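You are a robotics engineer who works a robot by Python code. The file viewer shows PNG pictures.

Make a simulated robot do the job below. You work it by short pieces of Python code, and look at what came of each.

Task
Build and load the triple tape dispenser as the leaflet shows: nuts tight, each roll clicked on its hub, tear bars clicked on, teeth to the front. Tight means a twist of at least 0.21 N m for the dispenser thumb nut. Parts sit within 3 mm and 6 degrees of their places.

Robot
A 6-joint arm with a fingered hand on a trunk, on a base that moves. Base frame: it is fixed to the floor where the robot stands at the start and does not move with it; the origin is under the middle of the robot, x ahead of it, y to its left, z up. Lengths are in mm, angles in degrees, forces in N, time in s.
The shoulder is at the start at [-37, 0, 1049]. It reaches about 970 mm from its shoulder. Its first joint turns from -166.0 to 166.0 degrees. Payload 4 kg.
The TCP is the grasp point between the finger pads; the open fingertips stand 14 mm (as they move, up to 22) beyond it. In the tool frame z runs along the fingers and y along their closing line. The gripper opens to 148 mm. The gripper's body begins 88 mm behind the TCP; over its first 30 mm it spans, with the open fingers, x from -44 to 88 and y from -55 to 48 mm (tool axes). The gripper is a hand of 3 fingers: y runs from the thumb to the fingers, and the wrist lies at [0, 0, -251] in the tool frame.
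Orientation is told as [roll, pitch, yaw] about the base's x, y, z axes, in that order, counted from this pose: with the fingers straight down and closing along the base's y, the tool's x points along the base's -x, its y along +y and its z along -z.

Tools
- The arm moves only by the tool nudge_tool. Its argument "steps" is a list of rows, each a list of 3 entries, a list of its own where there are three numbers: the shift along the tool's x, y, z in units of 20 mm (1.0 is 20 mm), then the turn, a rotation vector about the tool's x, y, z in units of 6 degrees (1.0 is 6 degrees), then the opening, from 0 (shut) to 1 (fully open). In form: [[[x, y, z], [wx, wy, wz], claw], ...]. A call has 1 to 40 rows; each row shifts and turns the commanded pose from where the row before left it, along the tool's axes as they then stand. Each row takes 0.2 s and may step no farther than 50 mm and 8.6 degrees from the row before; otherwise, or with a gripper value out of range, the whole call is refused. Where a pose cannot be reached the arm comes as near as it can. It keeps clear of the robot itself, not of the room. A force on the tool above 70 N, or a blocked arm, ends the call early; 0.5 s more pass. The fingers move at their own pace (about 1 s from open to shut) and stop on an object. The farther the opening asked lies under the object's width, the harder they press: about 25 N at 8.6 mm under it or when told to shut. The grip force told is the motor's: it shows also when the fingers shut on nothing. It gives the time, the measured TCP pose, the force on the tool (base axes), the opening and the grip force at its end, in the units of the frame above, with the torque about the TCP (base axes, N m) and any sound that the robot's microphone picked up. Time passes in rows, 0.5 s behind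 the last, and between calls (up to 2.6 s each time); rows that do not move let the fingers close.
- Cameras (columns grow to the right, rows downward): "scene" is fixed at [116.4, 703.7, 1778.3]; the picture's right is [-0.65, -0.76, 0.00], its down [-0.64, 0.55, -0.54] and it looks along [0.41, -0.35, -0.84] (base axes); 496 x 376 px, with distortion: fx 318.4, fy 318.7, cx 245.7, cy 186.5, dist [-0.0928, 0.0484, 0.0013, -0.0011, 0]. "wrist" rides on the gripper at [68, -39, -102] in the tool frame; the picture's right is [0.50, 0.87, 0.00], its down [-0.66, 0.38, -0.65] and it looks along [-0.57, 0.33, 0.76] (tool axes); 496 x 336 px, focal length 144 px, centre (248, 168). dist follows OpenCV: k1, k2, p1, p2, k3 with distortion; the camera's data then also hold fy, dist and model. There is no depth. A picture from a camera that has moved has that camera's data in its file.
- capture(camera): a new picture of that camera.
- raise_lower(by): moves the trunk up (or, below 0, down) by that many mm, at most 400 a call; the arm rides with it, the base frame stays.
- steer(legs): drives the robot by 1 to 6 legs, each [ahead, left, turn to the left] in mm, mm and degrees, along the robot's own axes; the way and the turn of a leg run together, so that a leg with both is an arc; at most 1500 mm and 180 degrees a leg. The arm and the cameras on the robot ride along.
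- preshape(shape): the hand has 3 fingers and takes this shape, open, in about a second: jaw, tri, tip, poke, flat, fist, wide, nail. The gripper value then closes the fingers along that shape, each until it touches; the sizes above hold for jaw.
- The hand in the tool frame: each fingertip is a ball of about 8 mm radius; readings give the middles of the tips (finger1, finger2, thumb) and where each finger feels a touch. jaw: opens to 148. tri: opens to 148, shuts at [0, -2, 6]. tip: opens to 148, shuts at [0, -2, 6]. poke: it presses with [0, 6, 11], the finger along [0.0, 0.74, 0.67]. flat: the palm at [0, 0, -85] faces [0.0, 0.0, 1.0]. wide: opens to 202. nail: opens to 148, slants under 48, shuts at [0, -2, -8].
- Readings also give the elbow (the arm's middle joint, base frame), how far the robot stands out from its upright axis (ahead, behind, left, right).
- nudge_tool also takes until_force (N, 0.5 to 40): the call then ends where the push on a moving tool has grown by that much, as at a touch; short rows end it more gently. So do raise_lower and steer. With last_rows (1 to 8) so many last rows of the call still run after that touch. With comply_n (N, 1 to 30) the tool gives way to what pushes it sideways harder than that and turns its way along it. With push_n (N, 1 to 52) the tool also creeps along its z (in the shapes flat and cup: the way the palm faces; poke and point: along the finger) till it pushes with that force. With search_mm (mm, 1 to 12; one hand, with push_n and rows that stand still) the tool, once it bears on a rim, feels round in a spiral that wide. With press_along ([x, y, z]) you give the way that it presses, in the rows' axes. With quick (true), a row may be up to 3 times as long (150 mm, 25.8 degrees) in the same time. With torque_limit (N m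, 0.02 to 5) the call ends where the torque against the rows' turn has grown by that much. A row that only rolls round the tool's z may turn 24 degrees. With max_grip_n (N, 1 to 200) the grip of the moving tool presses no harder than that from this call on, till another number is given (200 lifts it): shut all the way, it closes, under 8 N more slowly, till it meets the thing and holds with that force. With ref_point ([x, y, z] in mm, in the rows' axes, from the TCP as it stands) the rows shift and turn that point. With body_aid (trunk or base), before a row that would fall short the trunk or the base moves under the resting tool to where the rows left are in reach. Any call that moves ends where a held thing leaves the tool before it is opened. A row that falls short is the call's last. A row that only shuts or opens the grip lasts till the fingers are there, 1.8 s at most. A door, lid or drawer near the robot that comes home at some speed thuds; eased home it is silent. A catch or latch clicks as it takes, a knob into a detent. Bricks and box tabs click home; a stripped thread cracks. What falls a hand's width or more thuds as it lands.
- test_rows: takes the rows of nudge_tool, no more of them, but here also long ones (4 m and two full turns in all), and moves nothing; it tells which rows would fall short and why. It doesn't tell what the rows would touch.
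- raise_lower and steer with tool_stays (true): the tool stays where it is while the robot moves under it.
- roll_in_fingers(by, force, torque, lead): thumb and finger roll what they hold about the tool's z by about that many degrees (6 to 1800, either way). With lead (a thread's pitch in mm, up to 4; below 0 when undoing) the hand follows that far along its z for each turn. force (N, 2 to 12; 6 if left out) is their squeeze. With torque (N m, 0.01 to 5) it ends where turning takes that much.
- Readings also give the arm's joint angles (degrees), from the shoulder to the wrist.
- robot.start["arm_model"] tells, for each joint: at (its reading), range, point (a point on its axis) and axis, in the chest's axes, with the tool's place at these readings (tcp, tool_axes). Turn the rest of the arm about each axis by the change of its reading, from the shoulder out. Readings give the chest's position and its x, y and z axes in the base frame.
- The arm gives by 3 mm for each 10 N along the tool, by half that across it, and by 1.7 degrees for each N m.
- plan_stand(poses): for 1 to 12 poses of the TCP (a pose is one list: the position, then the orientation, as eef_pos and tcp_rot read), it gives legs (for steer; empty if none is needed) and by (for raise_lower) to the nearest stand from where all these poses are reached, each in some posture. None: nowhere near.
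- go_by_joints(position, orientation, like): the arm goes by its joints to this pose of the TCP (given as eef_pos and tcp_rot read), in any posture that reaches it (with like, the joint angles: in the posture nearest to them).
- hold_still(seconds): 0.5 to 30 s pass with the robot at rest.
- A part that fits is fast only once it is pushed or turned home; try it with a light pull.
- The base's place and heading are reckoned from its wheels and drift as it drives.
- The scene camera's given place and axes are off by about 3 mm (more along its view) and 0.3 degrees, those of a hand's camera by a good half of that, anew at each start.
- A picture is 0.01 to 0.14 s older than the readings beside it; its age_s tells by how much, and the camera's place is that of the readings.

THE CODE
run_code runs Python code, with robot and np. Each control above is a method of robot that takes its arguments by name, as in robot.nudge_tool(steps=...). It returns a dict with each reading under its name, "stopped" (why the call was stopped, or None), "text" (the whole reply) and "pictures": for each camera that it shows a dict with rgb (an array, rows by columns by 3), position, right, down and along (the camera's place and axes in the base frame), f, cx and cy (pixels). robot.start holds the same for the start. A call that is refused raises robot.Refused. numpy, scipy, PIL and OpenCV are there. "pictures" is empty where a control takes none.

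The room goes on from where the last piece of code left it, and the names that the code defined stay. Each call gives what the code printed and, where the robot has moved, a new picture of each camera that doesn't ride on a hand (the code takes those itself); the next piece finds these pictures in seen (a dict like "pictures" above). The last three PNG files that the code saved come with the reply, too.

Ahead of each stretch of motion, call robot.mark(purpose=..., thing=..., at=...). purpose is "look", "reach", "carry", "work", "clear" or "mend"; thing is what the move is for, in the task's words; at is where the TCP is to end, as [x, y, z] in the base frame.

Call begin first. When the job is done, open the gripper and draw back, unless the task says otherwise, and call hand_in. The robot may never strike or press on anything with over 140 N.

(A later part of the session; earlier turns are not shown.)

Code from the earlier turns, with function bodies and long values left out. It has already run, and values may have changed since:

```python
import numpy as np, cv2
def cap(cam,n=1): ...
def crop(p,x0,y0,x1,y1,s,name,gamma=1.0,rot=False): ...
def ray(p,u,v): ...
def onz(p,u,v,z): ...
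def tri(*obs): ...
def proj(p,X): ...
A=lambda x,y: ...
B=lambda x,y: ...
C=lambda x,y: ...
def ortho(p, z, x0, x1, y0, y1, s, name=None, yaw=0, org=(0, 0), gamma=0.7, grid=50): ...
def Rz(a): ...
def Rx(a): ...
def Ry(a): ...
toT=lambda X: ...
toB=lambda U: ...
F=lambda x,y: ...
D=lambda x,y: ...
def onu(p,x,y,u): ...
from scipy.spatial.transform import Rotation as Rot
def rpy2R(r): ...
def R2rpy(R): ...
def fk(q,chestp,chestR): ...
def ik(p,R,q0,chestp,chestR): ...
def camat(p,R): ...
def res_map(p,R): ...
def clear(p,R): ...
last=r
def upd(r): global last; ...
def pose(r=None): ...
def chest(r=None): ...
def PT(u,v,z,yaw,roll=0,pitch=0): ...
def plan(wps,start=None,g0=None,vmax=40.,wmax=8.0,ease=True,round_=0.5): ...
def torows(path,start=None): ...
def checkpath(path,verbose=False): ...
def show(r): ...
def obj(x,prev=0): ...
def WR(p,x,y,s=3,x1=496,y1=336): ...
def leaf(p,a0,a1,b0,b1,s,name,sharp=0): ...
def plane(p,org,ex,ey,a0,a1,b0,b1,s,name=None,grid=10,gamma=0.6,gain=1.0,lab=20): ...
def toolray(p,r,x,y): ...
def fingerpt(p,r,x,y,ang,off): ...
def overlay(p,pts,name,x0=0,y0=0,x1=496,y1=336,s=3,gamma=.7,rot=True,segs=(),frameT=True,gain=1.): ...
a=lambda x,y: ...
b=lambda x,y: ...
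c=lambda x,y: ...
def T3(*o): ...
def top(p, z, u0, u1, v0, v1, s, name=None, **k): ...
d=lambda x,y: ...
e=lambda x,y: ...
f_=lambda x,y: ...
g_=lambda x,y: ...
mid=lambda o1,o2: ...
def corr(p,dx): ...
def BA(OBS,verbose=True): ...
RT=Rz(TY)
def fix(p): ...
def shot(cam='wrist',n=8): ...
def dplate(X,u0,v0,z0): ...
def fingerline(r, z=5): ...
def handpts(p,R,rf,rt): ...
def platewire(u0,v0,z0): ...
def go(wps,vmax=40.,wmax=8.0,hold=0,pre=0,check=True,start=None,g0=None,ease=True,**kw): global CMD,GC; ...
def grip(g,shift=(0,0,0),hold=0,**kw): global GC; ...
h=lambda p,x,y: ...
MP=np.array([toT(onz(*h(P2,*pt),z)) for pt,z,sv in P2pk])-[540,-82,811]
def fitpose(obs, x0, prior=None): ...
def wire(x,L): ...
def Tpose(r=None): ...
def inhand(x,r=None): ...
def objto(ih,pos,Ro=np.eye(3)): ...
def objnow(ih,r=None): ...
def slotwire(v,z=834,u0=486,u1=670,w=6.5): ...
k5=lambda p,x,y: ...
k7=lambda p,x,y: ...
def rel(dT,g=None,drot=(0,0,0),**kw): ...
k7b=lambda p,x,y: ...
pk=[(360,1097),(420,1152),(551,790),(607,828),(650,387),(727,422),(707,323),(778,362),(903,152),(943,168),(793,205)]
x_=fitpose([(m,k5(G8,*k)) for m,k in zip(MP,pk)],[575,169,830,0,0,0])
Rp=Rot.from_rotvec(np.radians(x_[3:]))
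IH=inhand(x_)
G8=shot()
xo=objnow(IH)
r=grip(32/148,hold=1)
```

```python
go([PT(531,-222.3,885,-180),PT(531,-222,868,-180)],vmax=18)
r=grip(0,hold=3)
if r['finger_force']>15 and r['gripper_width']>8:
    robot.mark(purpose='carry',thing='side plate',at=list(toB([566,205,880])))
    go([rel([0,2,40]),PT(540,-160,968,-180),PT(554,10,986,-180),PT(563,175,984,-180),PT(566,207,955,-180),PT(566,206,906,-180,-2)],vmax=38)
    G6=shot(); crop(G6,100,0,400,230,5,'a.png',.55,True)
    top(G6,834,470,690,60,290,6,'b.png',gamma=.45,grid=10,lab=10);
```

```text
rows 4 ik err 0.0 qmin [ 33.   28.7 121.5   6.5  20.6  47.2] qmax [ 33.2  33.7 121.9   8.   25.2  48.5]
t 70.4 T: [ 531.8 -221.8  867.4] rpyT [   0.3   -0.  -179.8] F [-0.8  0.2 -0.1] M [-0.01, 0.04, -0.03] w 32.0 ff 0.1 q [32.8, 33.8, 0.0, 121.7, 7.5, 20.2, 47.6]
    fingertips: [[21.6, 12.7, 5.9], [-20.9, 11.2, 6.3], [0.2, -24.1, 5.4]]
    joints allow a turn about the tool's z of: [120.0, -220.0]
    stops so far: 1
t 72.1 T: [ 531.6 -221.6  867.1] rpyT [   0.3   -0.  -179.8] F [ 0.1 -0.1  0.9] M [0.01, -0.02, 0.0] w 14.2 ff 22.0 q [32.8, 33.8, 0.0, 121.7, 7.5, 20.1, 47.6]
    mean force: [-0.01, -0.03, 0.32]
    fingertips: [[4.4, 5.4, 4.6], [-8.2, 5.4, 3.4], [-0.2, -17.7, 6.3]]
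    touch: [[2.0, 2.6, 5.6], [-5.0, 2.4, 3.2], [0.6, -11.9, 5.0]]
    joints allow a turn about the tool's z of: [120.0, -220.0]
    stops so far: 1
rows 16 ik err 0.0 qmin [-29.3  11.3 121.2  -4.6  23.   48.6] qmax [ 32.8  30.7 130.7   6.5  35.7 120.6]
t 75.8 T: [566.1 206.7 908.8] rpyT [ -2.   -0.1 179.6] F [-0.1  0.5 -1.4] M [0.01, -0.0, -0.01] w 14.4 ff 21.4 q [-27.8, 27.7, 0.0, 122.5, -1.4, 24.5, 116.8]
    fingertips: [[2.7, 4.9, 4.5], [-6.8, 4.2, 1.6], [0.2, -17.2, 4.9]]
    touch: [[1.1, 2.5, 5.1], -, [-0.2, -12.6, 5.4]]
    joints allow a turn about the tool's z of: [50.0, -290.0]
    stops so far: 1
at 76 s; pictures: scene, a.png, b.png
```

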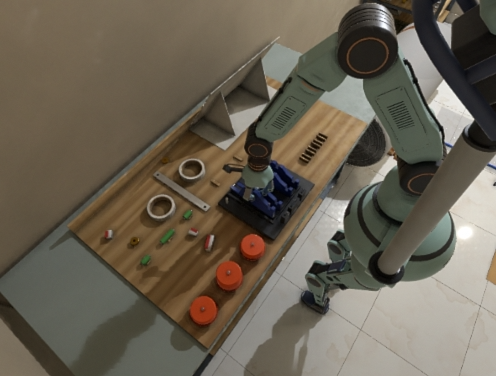

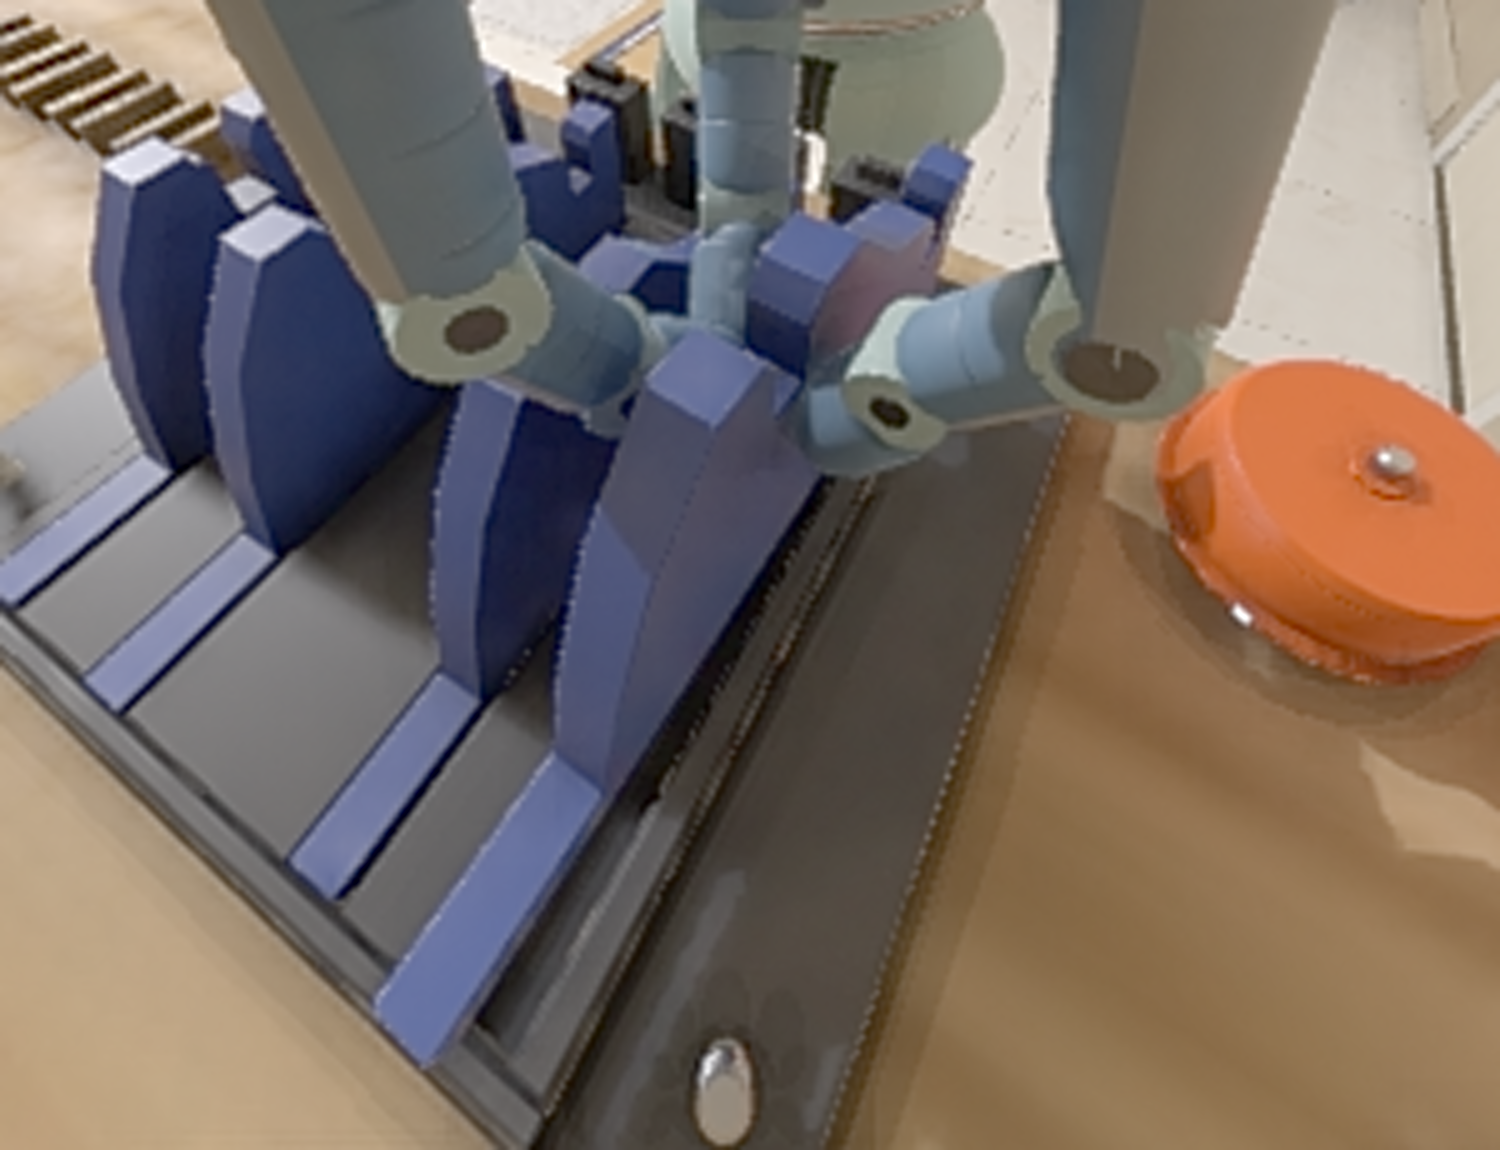

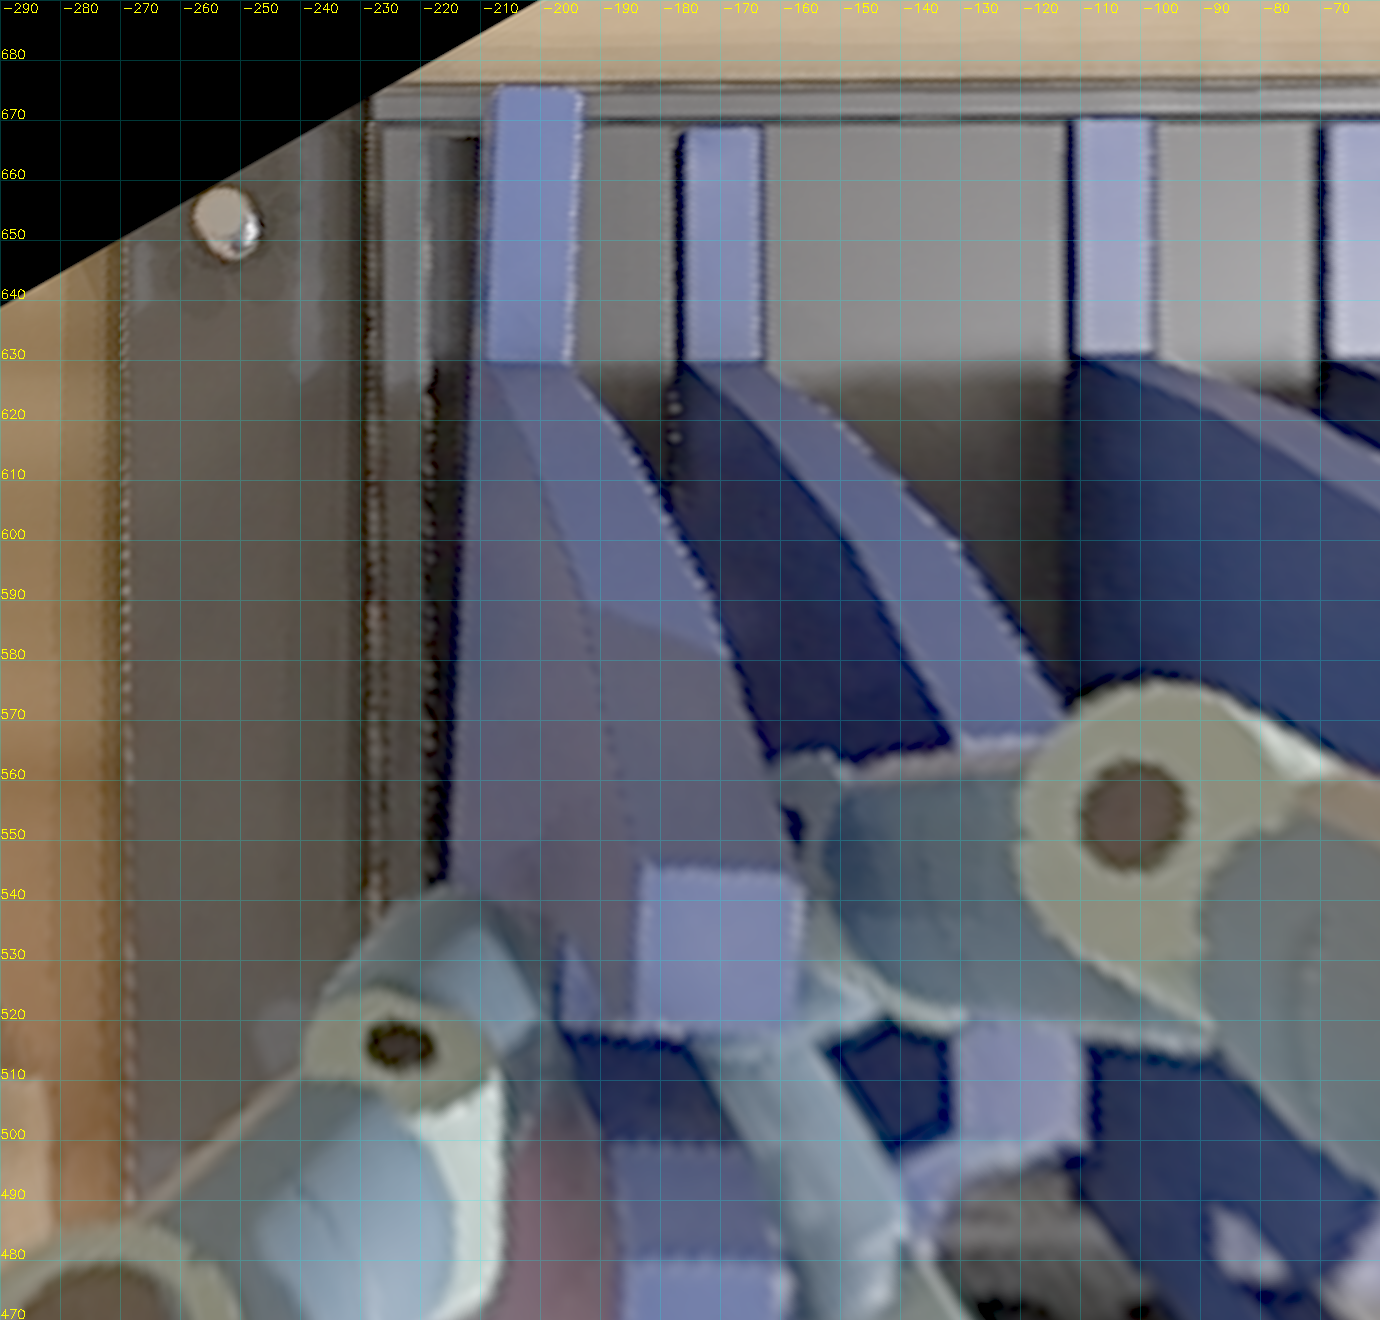

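```python
pk=[(375,1015),(425,1070),(552,750),(601,793),(647,383),(716,425),(699,327),(768,363),(933,142),(975,162),(800,210)]
x_=fitpose([(m,k5(G6,*k)) for m,k in zip(MP,pk)],[575,211,853,0,0,0])
Rp=Rot.from_rotvec(np.radians(x_[3:])); te=x_[:3]+Rp.apply([94.45,0,8]); print(te,[toT(onz(*k5(G6,*k),te[2])) for k in pk[:2]])
IH=inhand(x_); p,R=objto(IH,[574,211.4,825]); print(toT(p),R2rpy(RT.T@R))
go([objto(IH,[573.8,211.4,841]),objto(IH,[573.8,211.4,837]),objto(IH,[573.8,211.4,819])],vmax=5,wmax=1.5,until_force=6)
G8=shot(); xo=objnow(IH); print(xo)
overlay(G8,wire(np.array([574.5,211.4,825.5,0,0,0]),[MP])[0],'a.png',100,0,400,230,5,.55);
```

```text
fit [574.73, 210.94, 853.46, -0.17, -0.04, -2.5] sd [0.08, 0.19, 0.2, 0.17, 0.1, 0.11] rms 0.68
[669.1 206.8 861.5] [array([668.9, 202. , 861.5]), array([669.3, 212.5, 861.5])]
[565.6 206.6 880.3] [  -2.2   -0.1 -177.9]
rows 8 ik err 0.0 qmin [-27.9  27.9 122.3  -1.2  20.1 113.8] qmax [-27.6  32.3 122.5  -0.8  24.3 116.2]
t 77.8 T: [565.1 208.1 883.5] rpyT [  -2.5    0.  -177.5] F [-0.3  0.2 -1.5] M [-0.04, -0.03, 0.01] w 14.4 ff 22.0 q [-27.3, 31.1, 0.0, 122.5, 0.0, 21.0, 112.3]
    fingertips: [[3.1, 6.3, 4.0], [-6.6, 5.9, 2.0], [0.0, -15.5, 4.9]]
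    touch: [-, -, [0.1, -12.8, 4.9]]
    joints allow a turn about the tool's z of: [60.0, -280.0]
    stops so far: 1
    stopped in row 8: the force on the tool changed by as much as was asked; the commanded pose now lies on the row's line, as far along as the tool got
[573.6 213.3 828.2   0.3  -0.1   0.4]
at 78 s; pictures: scene, a.png
```

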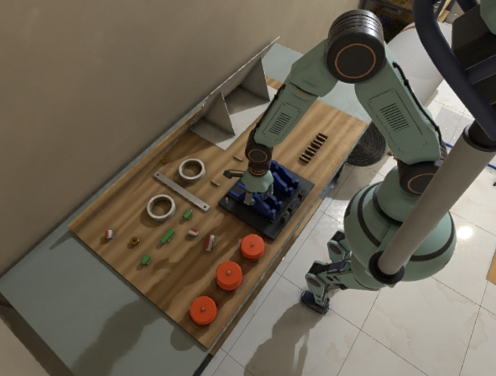

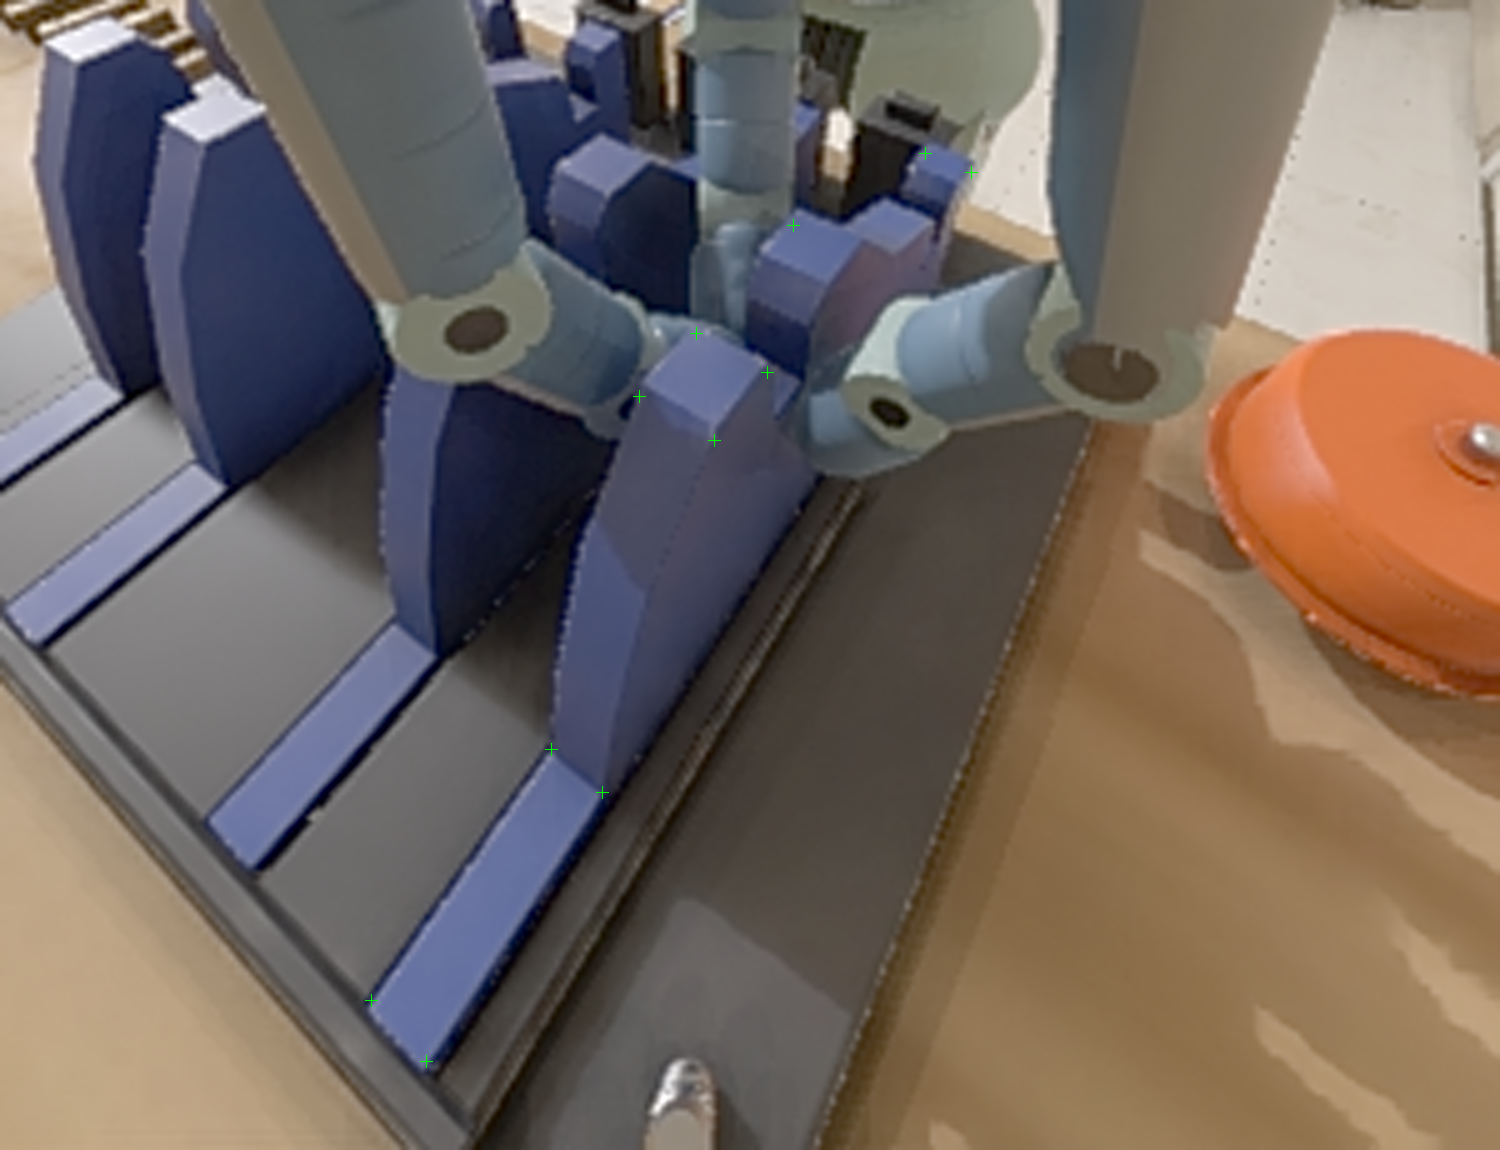

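```python
robot.mark(purpose='clear',thing='side plate',at=list(toB([570,210,990])))
go([rel([0,0,-2.0],0)],check=False)
r=grip(29/148,(0,0.8,0),hold=1)
if 'touch' not in r['text']:
    go([rel([0,0,45]),PT(580,210,985,-180)+(0.6,)],vmax=35)
    Q1=shot(); crop(Q1,0,0,496,336,3,'a.png',.6,True)
```

```text
t 78.4 T: [565.  206.  881.6] rpyT [  -2.5    0.  -177.5] F [ 1.  -0.2 -0.3] M [0.01, -0.02, 0.0] w 14.4 ff 22.0 q [-27.3, 31.4, 0.0, 122.6, 0.1, 20.6, 112.1]
    fingertips: [[3.1, 6.3, 4.0], [-6.6, 5.9, 2.0], [0.0, -15.5, 4.9]]
    touch: [-, -, [0.4, -11.5, 5.6]]
    joints allow a turn about the tool's z of: [60.0, -280.0]
    stops so far: 1
t 79.7 T: [565.9 206.7 881.3] rpyT [  -2.5    0.  -177.5] F [-0.9  0.1 -0.2] M [-0.01, 0.03, 0.02] w 30.8 ff 0.0 q [-27.4, 31.5, 0.0, 122.4, 0.1, 20.7, 112.2]
    mean force: [-0.02, 0.01, -0.05]
    fingertips: [[18.9, 11.9, 6.1], [-20.0, 11.9, 6.2], [0.6, -23.0, 5.9]]
    joints allow a turn about the tool's z of: [60.0, -280.0]
    stops so far: 1
rows 5 ik err 0.0 qmin [-29.1  19.6 117.6  -4.   22.7 112.6] qmax [-27.6  29.2 122.6  -0.2  38.3 119.6]
t 81.2 T: [578.6 210.6 985.1] rpyT [ -0.1   0.  179.9] F [ 0.6  0.2 -0.9] M [0.02, -0.0, 0.01] w 87.5 ff 0.0 q [-29.1, 19.7, 0.0, 117.7, -4.1, 38.2, 120.0]
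    fingertips: [[44.6, 26.0, 6.2], [-45.1, 26.0, 6.6], [0.4, -51.6, 5.6]]
    joints allow a turn about the tool's z of: [50.0, -290.0]
    stops so far: 1
at 81 s; pictures: scene, a.png
```

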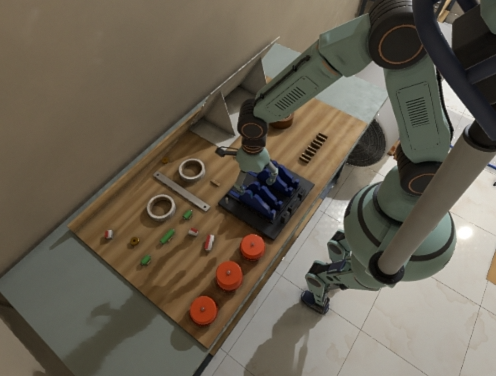

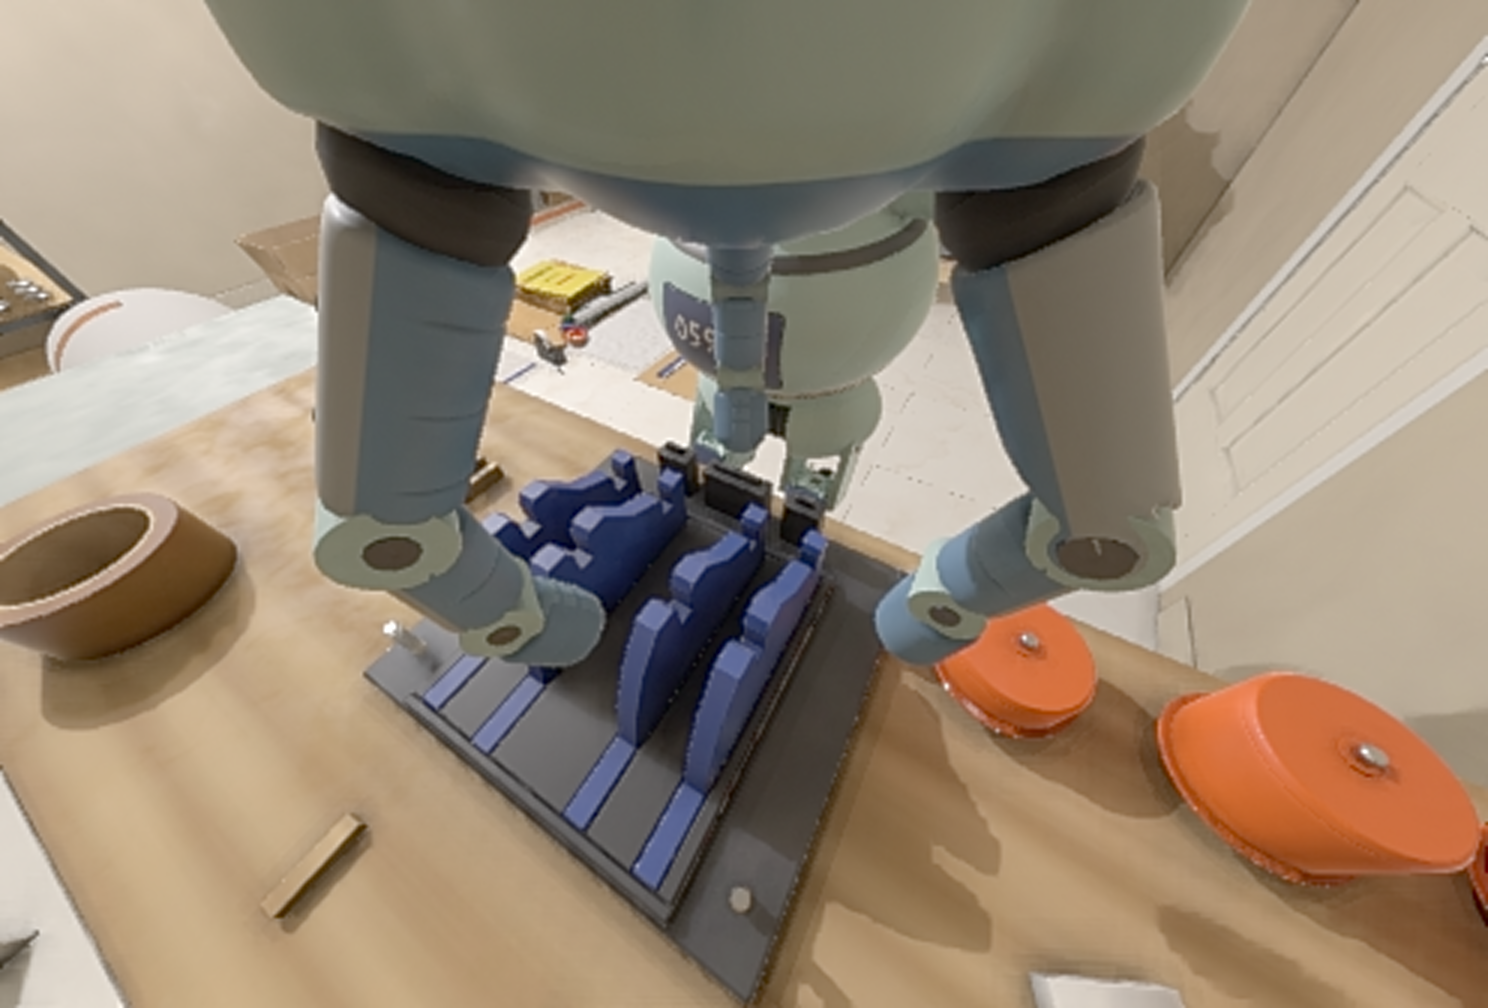

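```python
robot.mark(purpose='reach',thing='clamp bar',at=list(toB([821,307,820])))
r=upd(robot.steer(legs=[[-15,255,0]])); show(r); print(r['robot x, y, heading'],toT(chest()[0]+chest()[1]@[30,0,0]))
Q2=shot(); crop(Q2,0,0,496,336,3,'b.png',.6,True)
r=upd(robot.preshape(shape='nail')); GC=1; show(r)
go([PT(720,375,965,-180)+(0.6,),PT(821,304,885,-180)+(46/148,)],vmax=40,hold=2)
Q3=shot(); crop(Q3,0,0,496,336,3,'a.png',.7,True)
```

```text
t 84.4 T: [577.2 466.9 986.1] rpyT [  0.    0.  179.8] F [ 0.4  0.1 -0.5] M [-0.06, -0.03, -0.02] w 88.1 ff 0.2 q [-29.1, 19.6, 0.0, 117.7, -4.1, 38.2, 119.9]
    fingertips: [[44.6, 26.0, 6.2], [-45.1, 26.0, 6.6], [0.4, -51.6, 5.6]]
    stops so far: 1
[134.1, 315.2, 10.5] [ 189.   278.9 1157.8]
t 85.3 T: [577.2 466.9 986.2] rpyT [ -0.1  -0.  179.8] F [-0.1  0.1  0. ] M [-0.02, 0.0, -0.02] w 142.6 ff 0.0 q [-29.1, 19.6, 0.0, 117.7, -4.1, 38.2, 119.9]
    fingertips: [[70.8, 40.2, 5.1], [-69.5, 42.0, 6.6], [0.2, -81.1, 6.0]]
    stops so far: 1
rows 9 ik err 0.0 qmin [-26.3  20.9  70.2  -3.5  39.4  92.6] qmax [ -4.9  53.3 115.1  -0.6  51.4 116.5]
t 88.0 T: [820.2 302.9 883.4] rpyT [ -0.1  -0.  179.8] F [ 0.1 -0.9  0.8] M [-0.01, 0.02, 0.03] w 46.1 ff 0.0 q [-4.9, 53.2, 0.0, 70.6, -0.6, 51.0, 92.9]
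    mean force: [0.46, 0.19, -0.04]
    fingertips: [[24.1, 14.2, -8.7], [-24.1, 13.5, -9.8], [0.9, -31.0, -6.9]]
    joints allow a turn about the tool's z of: [80.0, -260.0]
    stops so far: 1
at 88 s; pictures: scene, b.png, a.png
```

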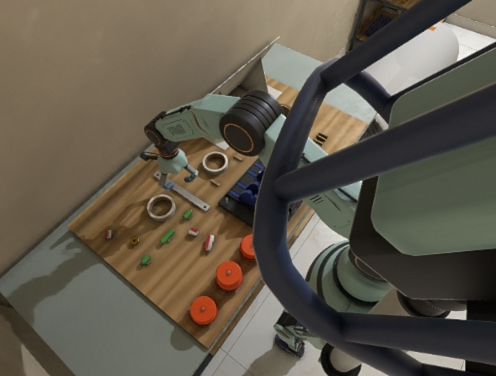

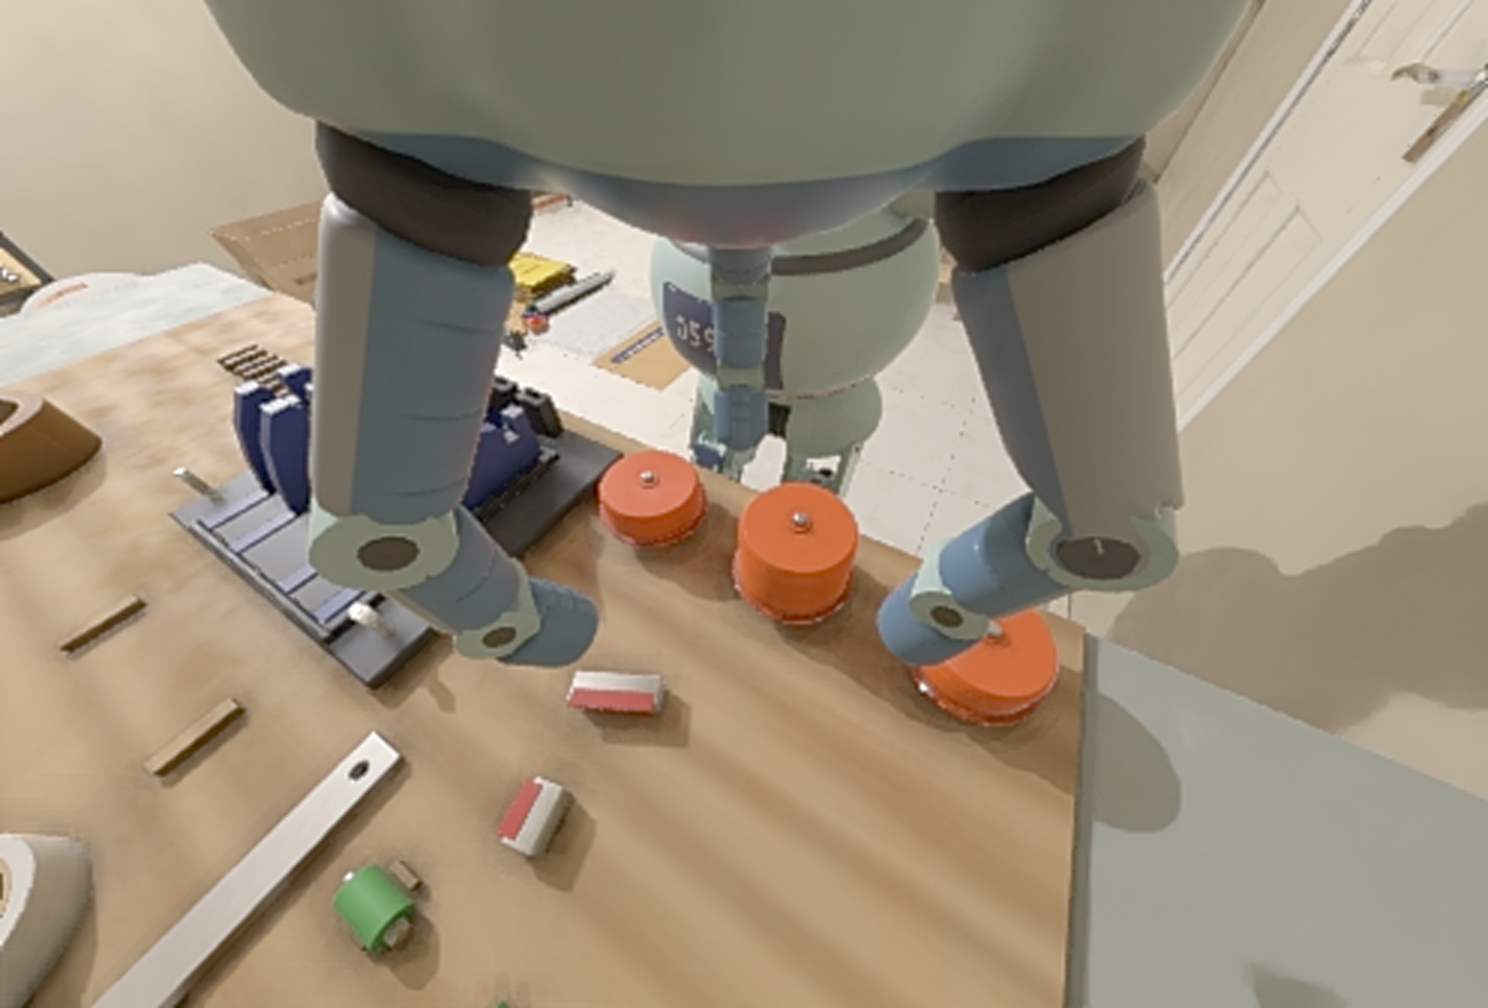

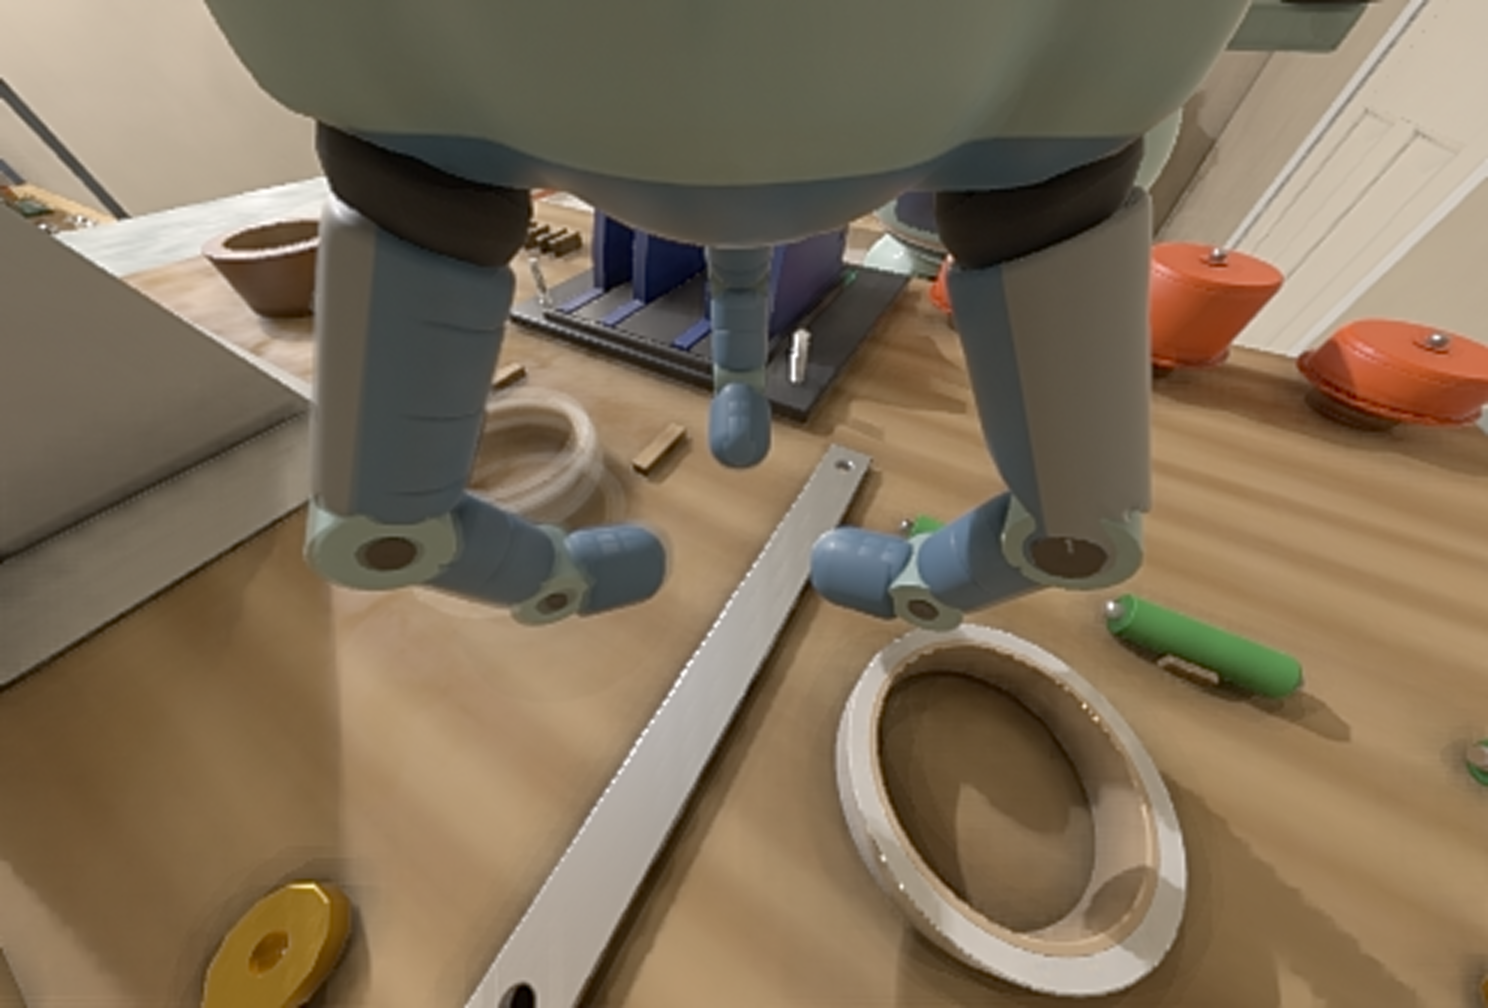

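```python
Q3=shot(); crop(Q3,0,0,496,336,3,'a.png',.7,True)
S4=shot('scene',8)
top(Q3,817,680,990,60,480,3.6,'b.png',gamma=.7)
top(S4,817,400,1000,0,650,2,'c.png',gamma=.7,grid=50,lab=50)
print(last['text'])
```

```text
time: 88.0
eef_pos: [730.2, 480.9, 883.4]
tcp_rot: [-0.1, 0.0, -167.1]
wrist_force: [0.3, -0.9, 0.8]
mean force: [0.46, 0.19, -0.04]
torque: [-0.01, 0.02, 0.03]
gripper_width: 46.1
finger_force: 0.0
shape: nail
fingertips: [[24.1, 14.2, -8.7], [-24.1, 13.5, -9.8], [0.9, -31.0, -6.9]]
joint angles: [-4.9, 53.2, 0.0, 70.6, -0.6, 51.0, 92.9]
elbow: [448.7, 396.7, 1321.6]
joints allow a turn about the tool's z of: [80.0, -260.0]
trunk travel left (down, up): [-305.0, 12.0]
robot x, y, heading: [134.1, 315.4, 10.5]
stands out: [710.0, 260.0, 355.0, 260.0]
chest position: [91.6, 308.8, 1160.5]
chest axes: [[0.9792, 0.182, -0.0895], [-0.1827, 0.9832, 0.0], [0.088, 0.0164, 0.996]]
stops so far: 1
at 88 s; pictures: a.png, b.png, c.png
```

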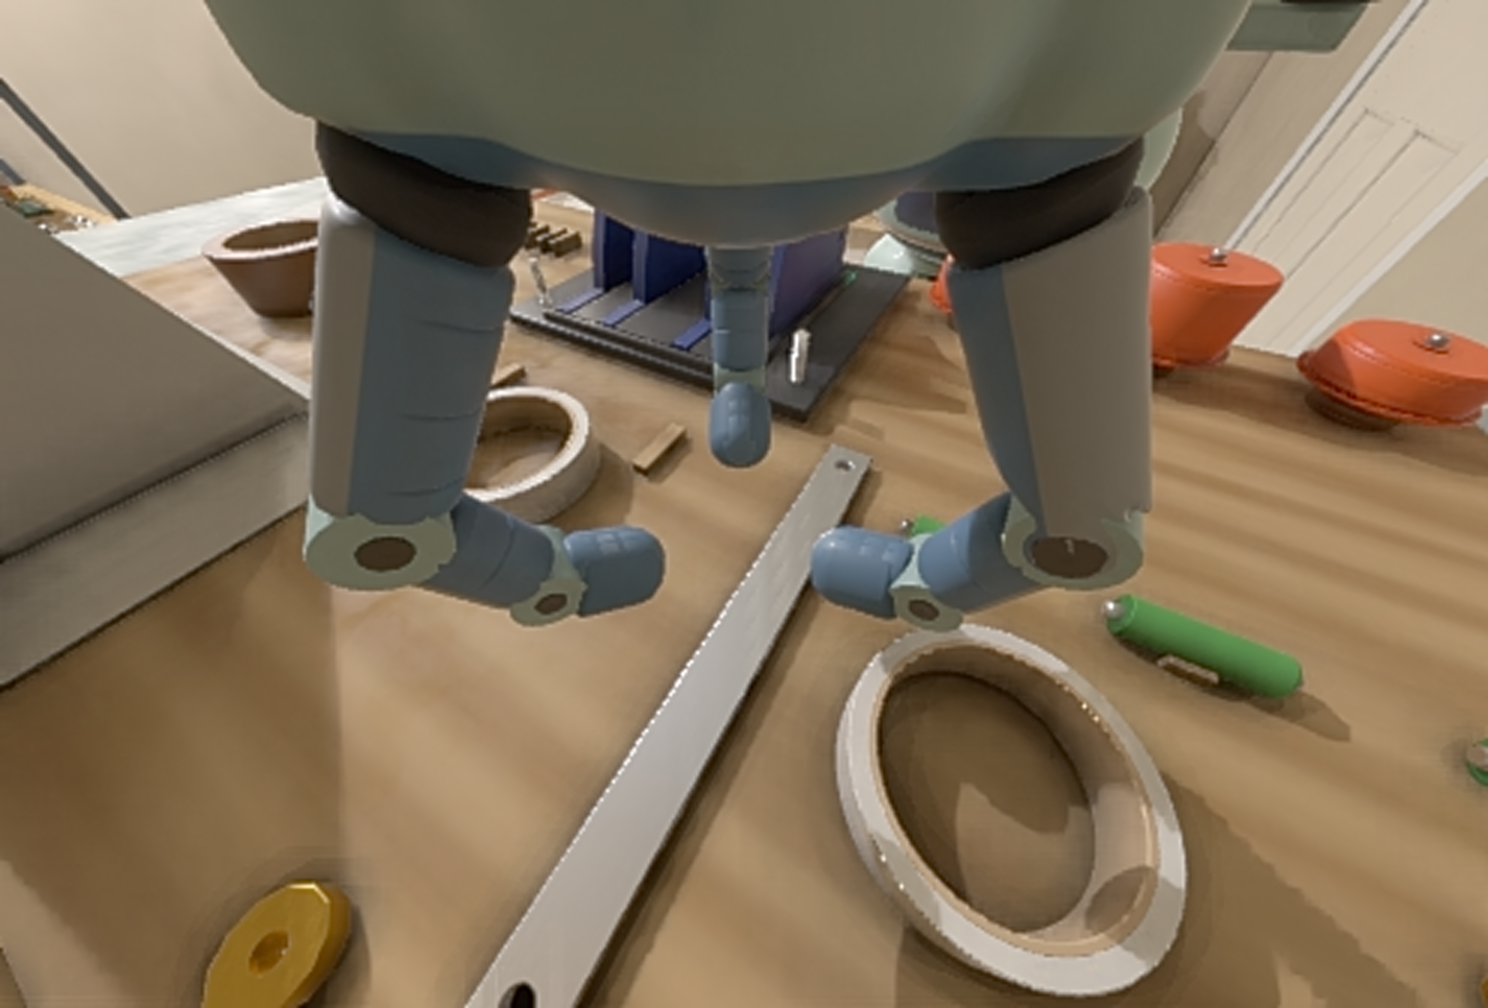

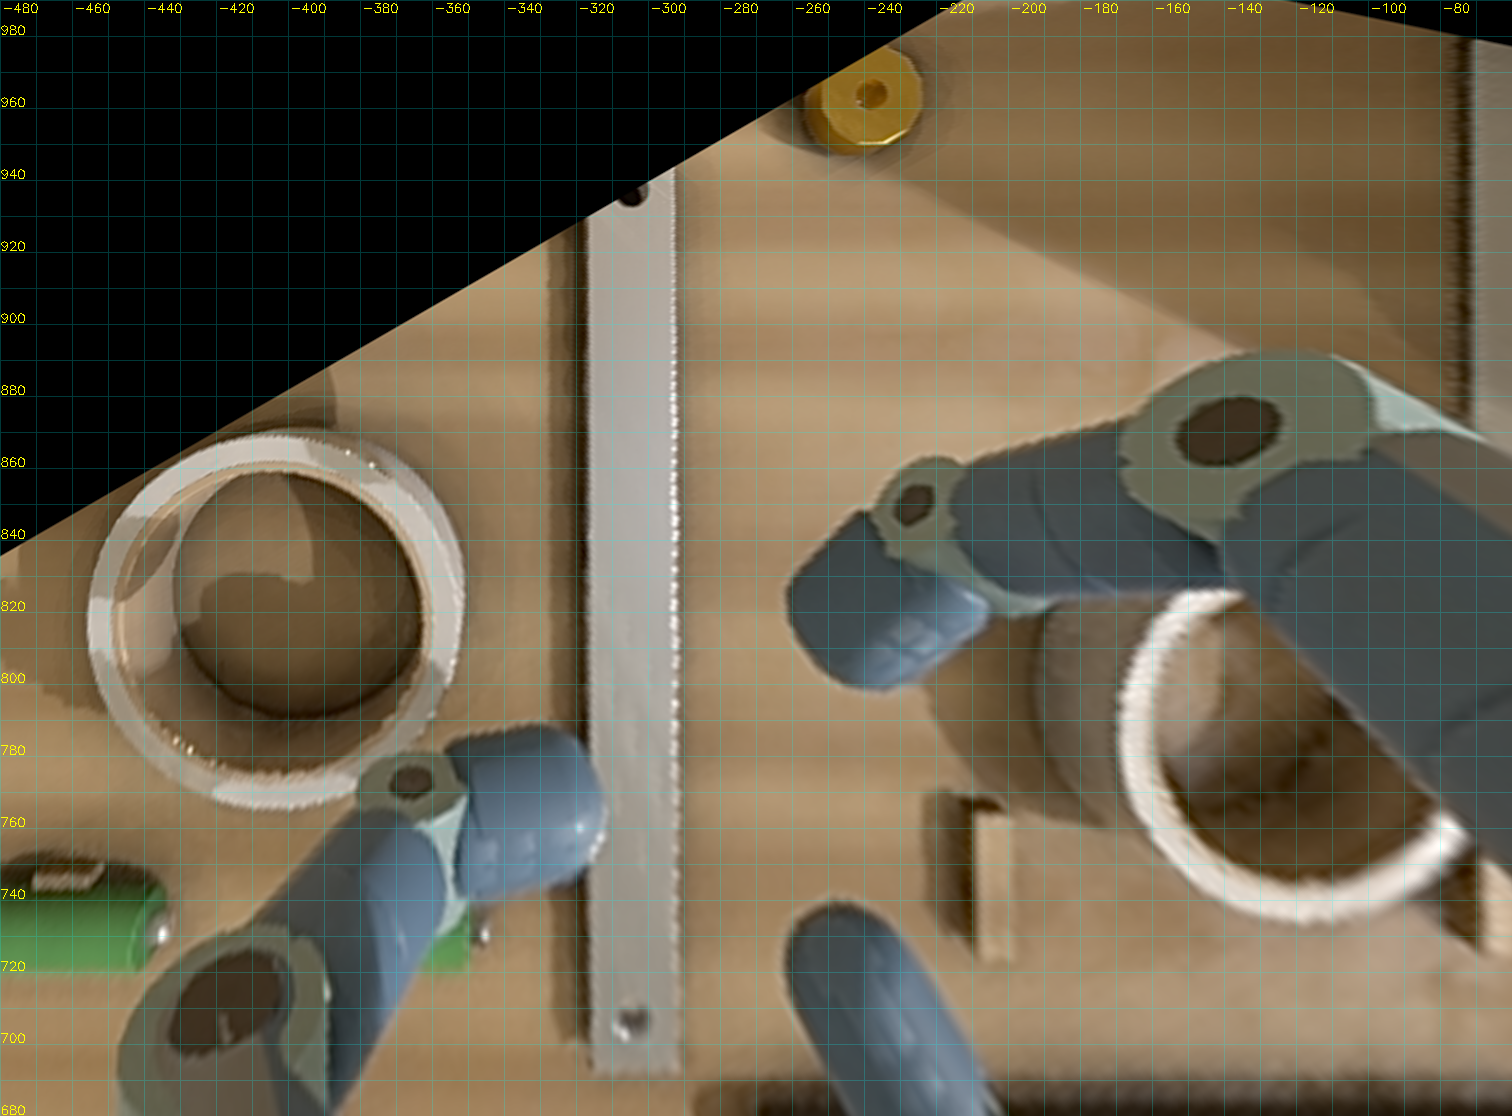

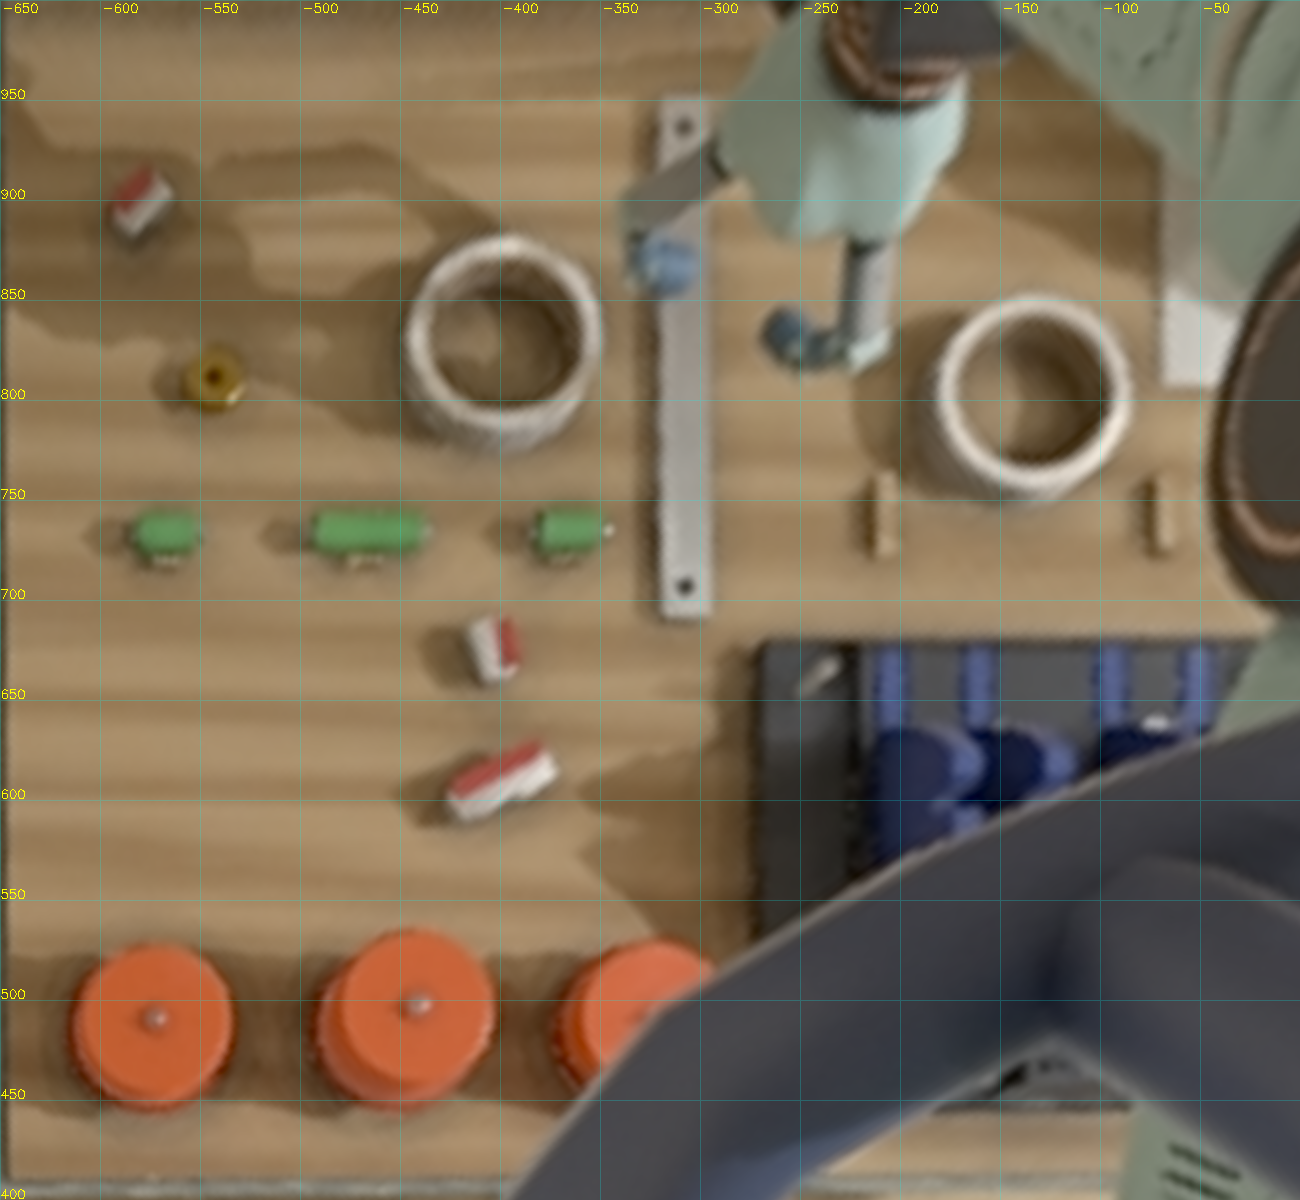

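```python
for n,pt,ang,off in [('f1 knuckle',(385,553),30,9),('f1 dip',(550,602),30,8),('f1 tipend',(664,565),30,0),('th knuckle',(1070,553),270,9),('th dip',(920,607),270,8),('th tipend',(811,568),270,0)]:
    print(n,fingerpt(Q3,last,*WR(Q3,*pt)[1:],ang,off))
crop(Q3,160,100,300,220,9,'a.png',.7,True)
crop(Q2,330,40,440,110,12,'b.png',.7,True)
print('front hole',T3(WR(Q3,845,465),WR(Q2,359,769)))
print('hub1',T3(WR(Q2,647,477),WR(Q1,1030,640)),'hub2',T3(WR(Q2,800,519),WR(Q3,1218,255)),'hub3',T3(WR(Q2,995,628),WR(Q3,1437,341)))
print('stud L',T3(WR(Q2,360,608),WR(Q3,802,333)),'stud R',T3(WR(Q2,179,471),WR(Q3,533,259)))
print('corner',T3(WR(Q2,373,684),WR(Q3,803,413)))
print('block',T3(WR(Q2,146,765),WR(Q3,633,463)))
```

```text
f1 knuckle [ 65.4 -49.1]
f1 dip [ 50.8 -18.7]
f1 tipend [23.5 -1.5]
th knuckle [ 64.1 -48.5]
th dip [ 50.8 -16.9]
th tipend [23.5 -0.1]
front hole (array([707.8, 305.5, 818.5]), [0.4, 0.4])
hub1 (array([485.6, 335.4, 861.8]), [1.0, 1.0]) hub2 (array([483. , 453.8, 883.3]), [1.0, 1.0]) hub3 (array([480. , 575.4, 857.8]), [1.0, 1.0])
stud L (array([651.8, 249.7, 854.9]), [1.2, 1.2]) stud R (array([655.2,  23.1, 858.2]), [0.1, 0.1])
corner (array([678. , 266.8, 818.5]), [1.5, 1.5])
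block (array([765. , 202.3, 817.7]), [0.8, 0.8])
at 88 s; pictures: a.png, b.png
```

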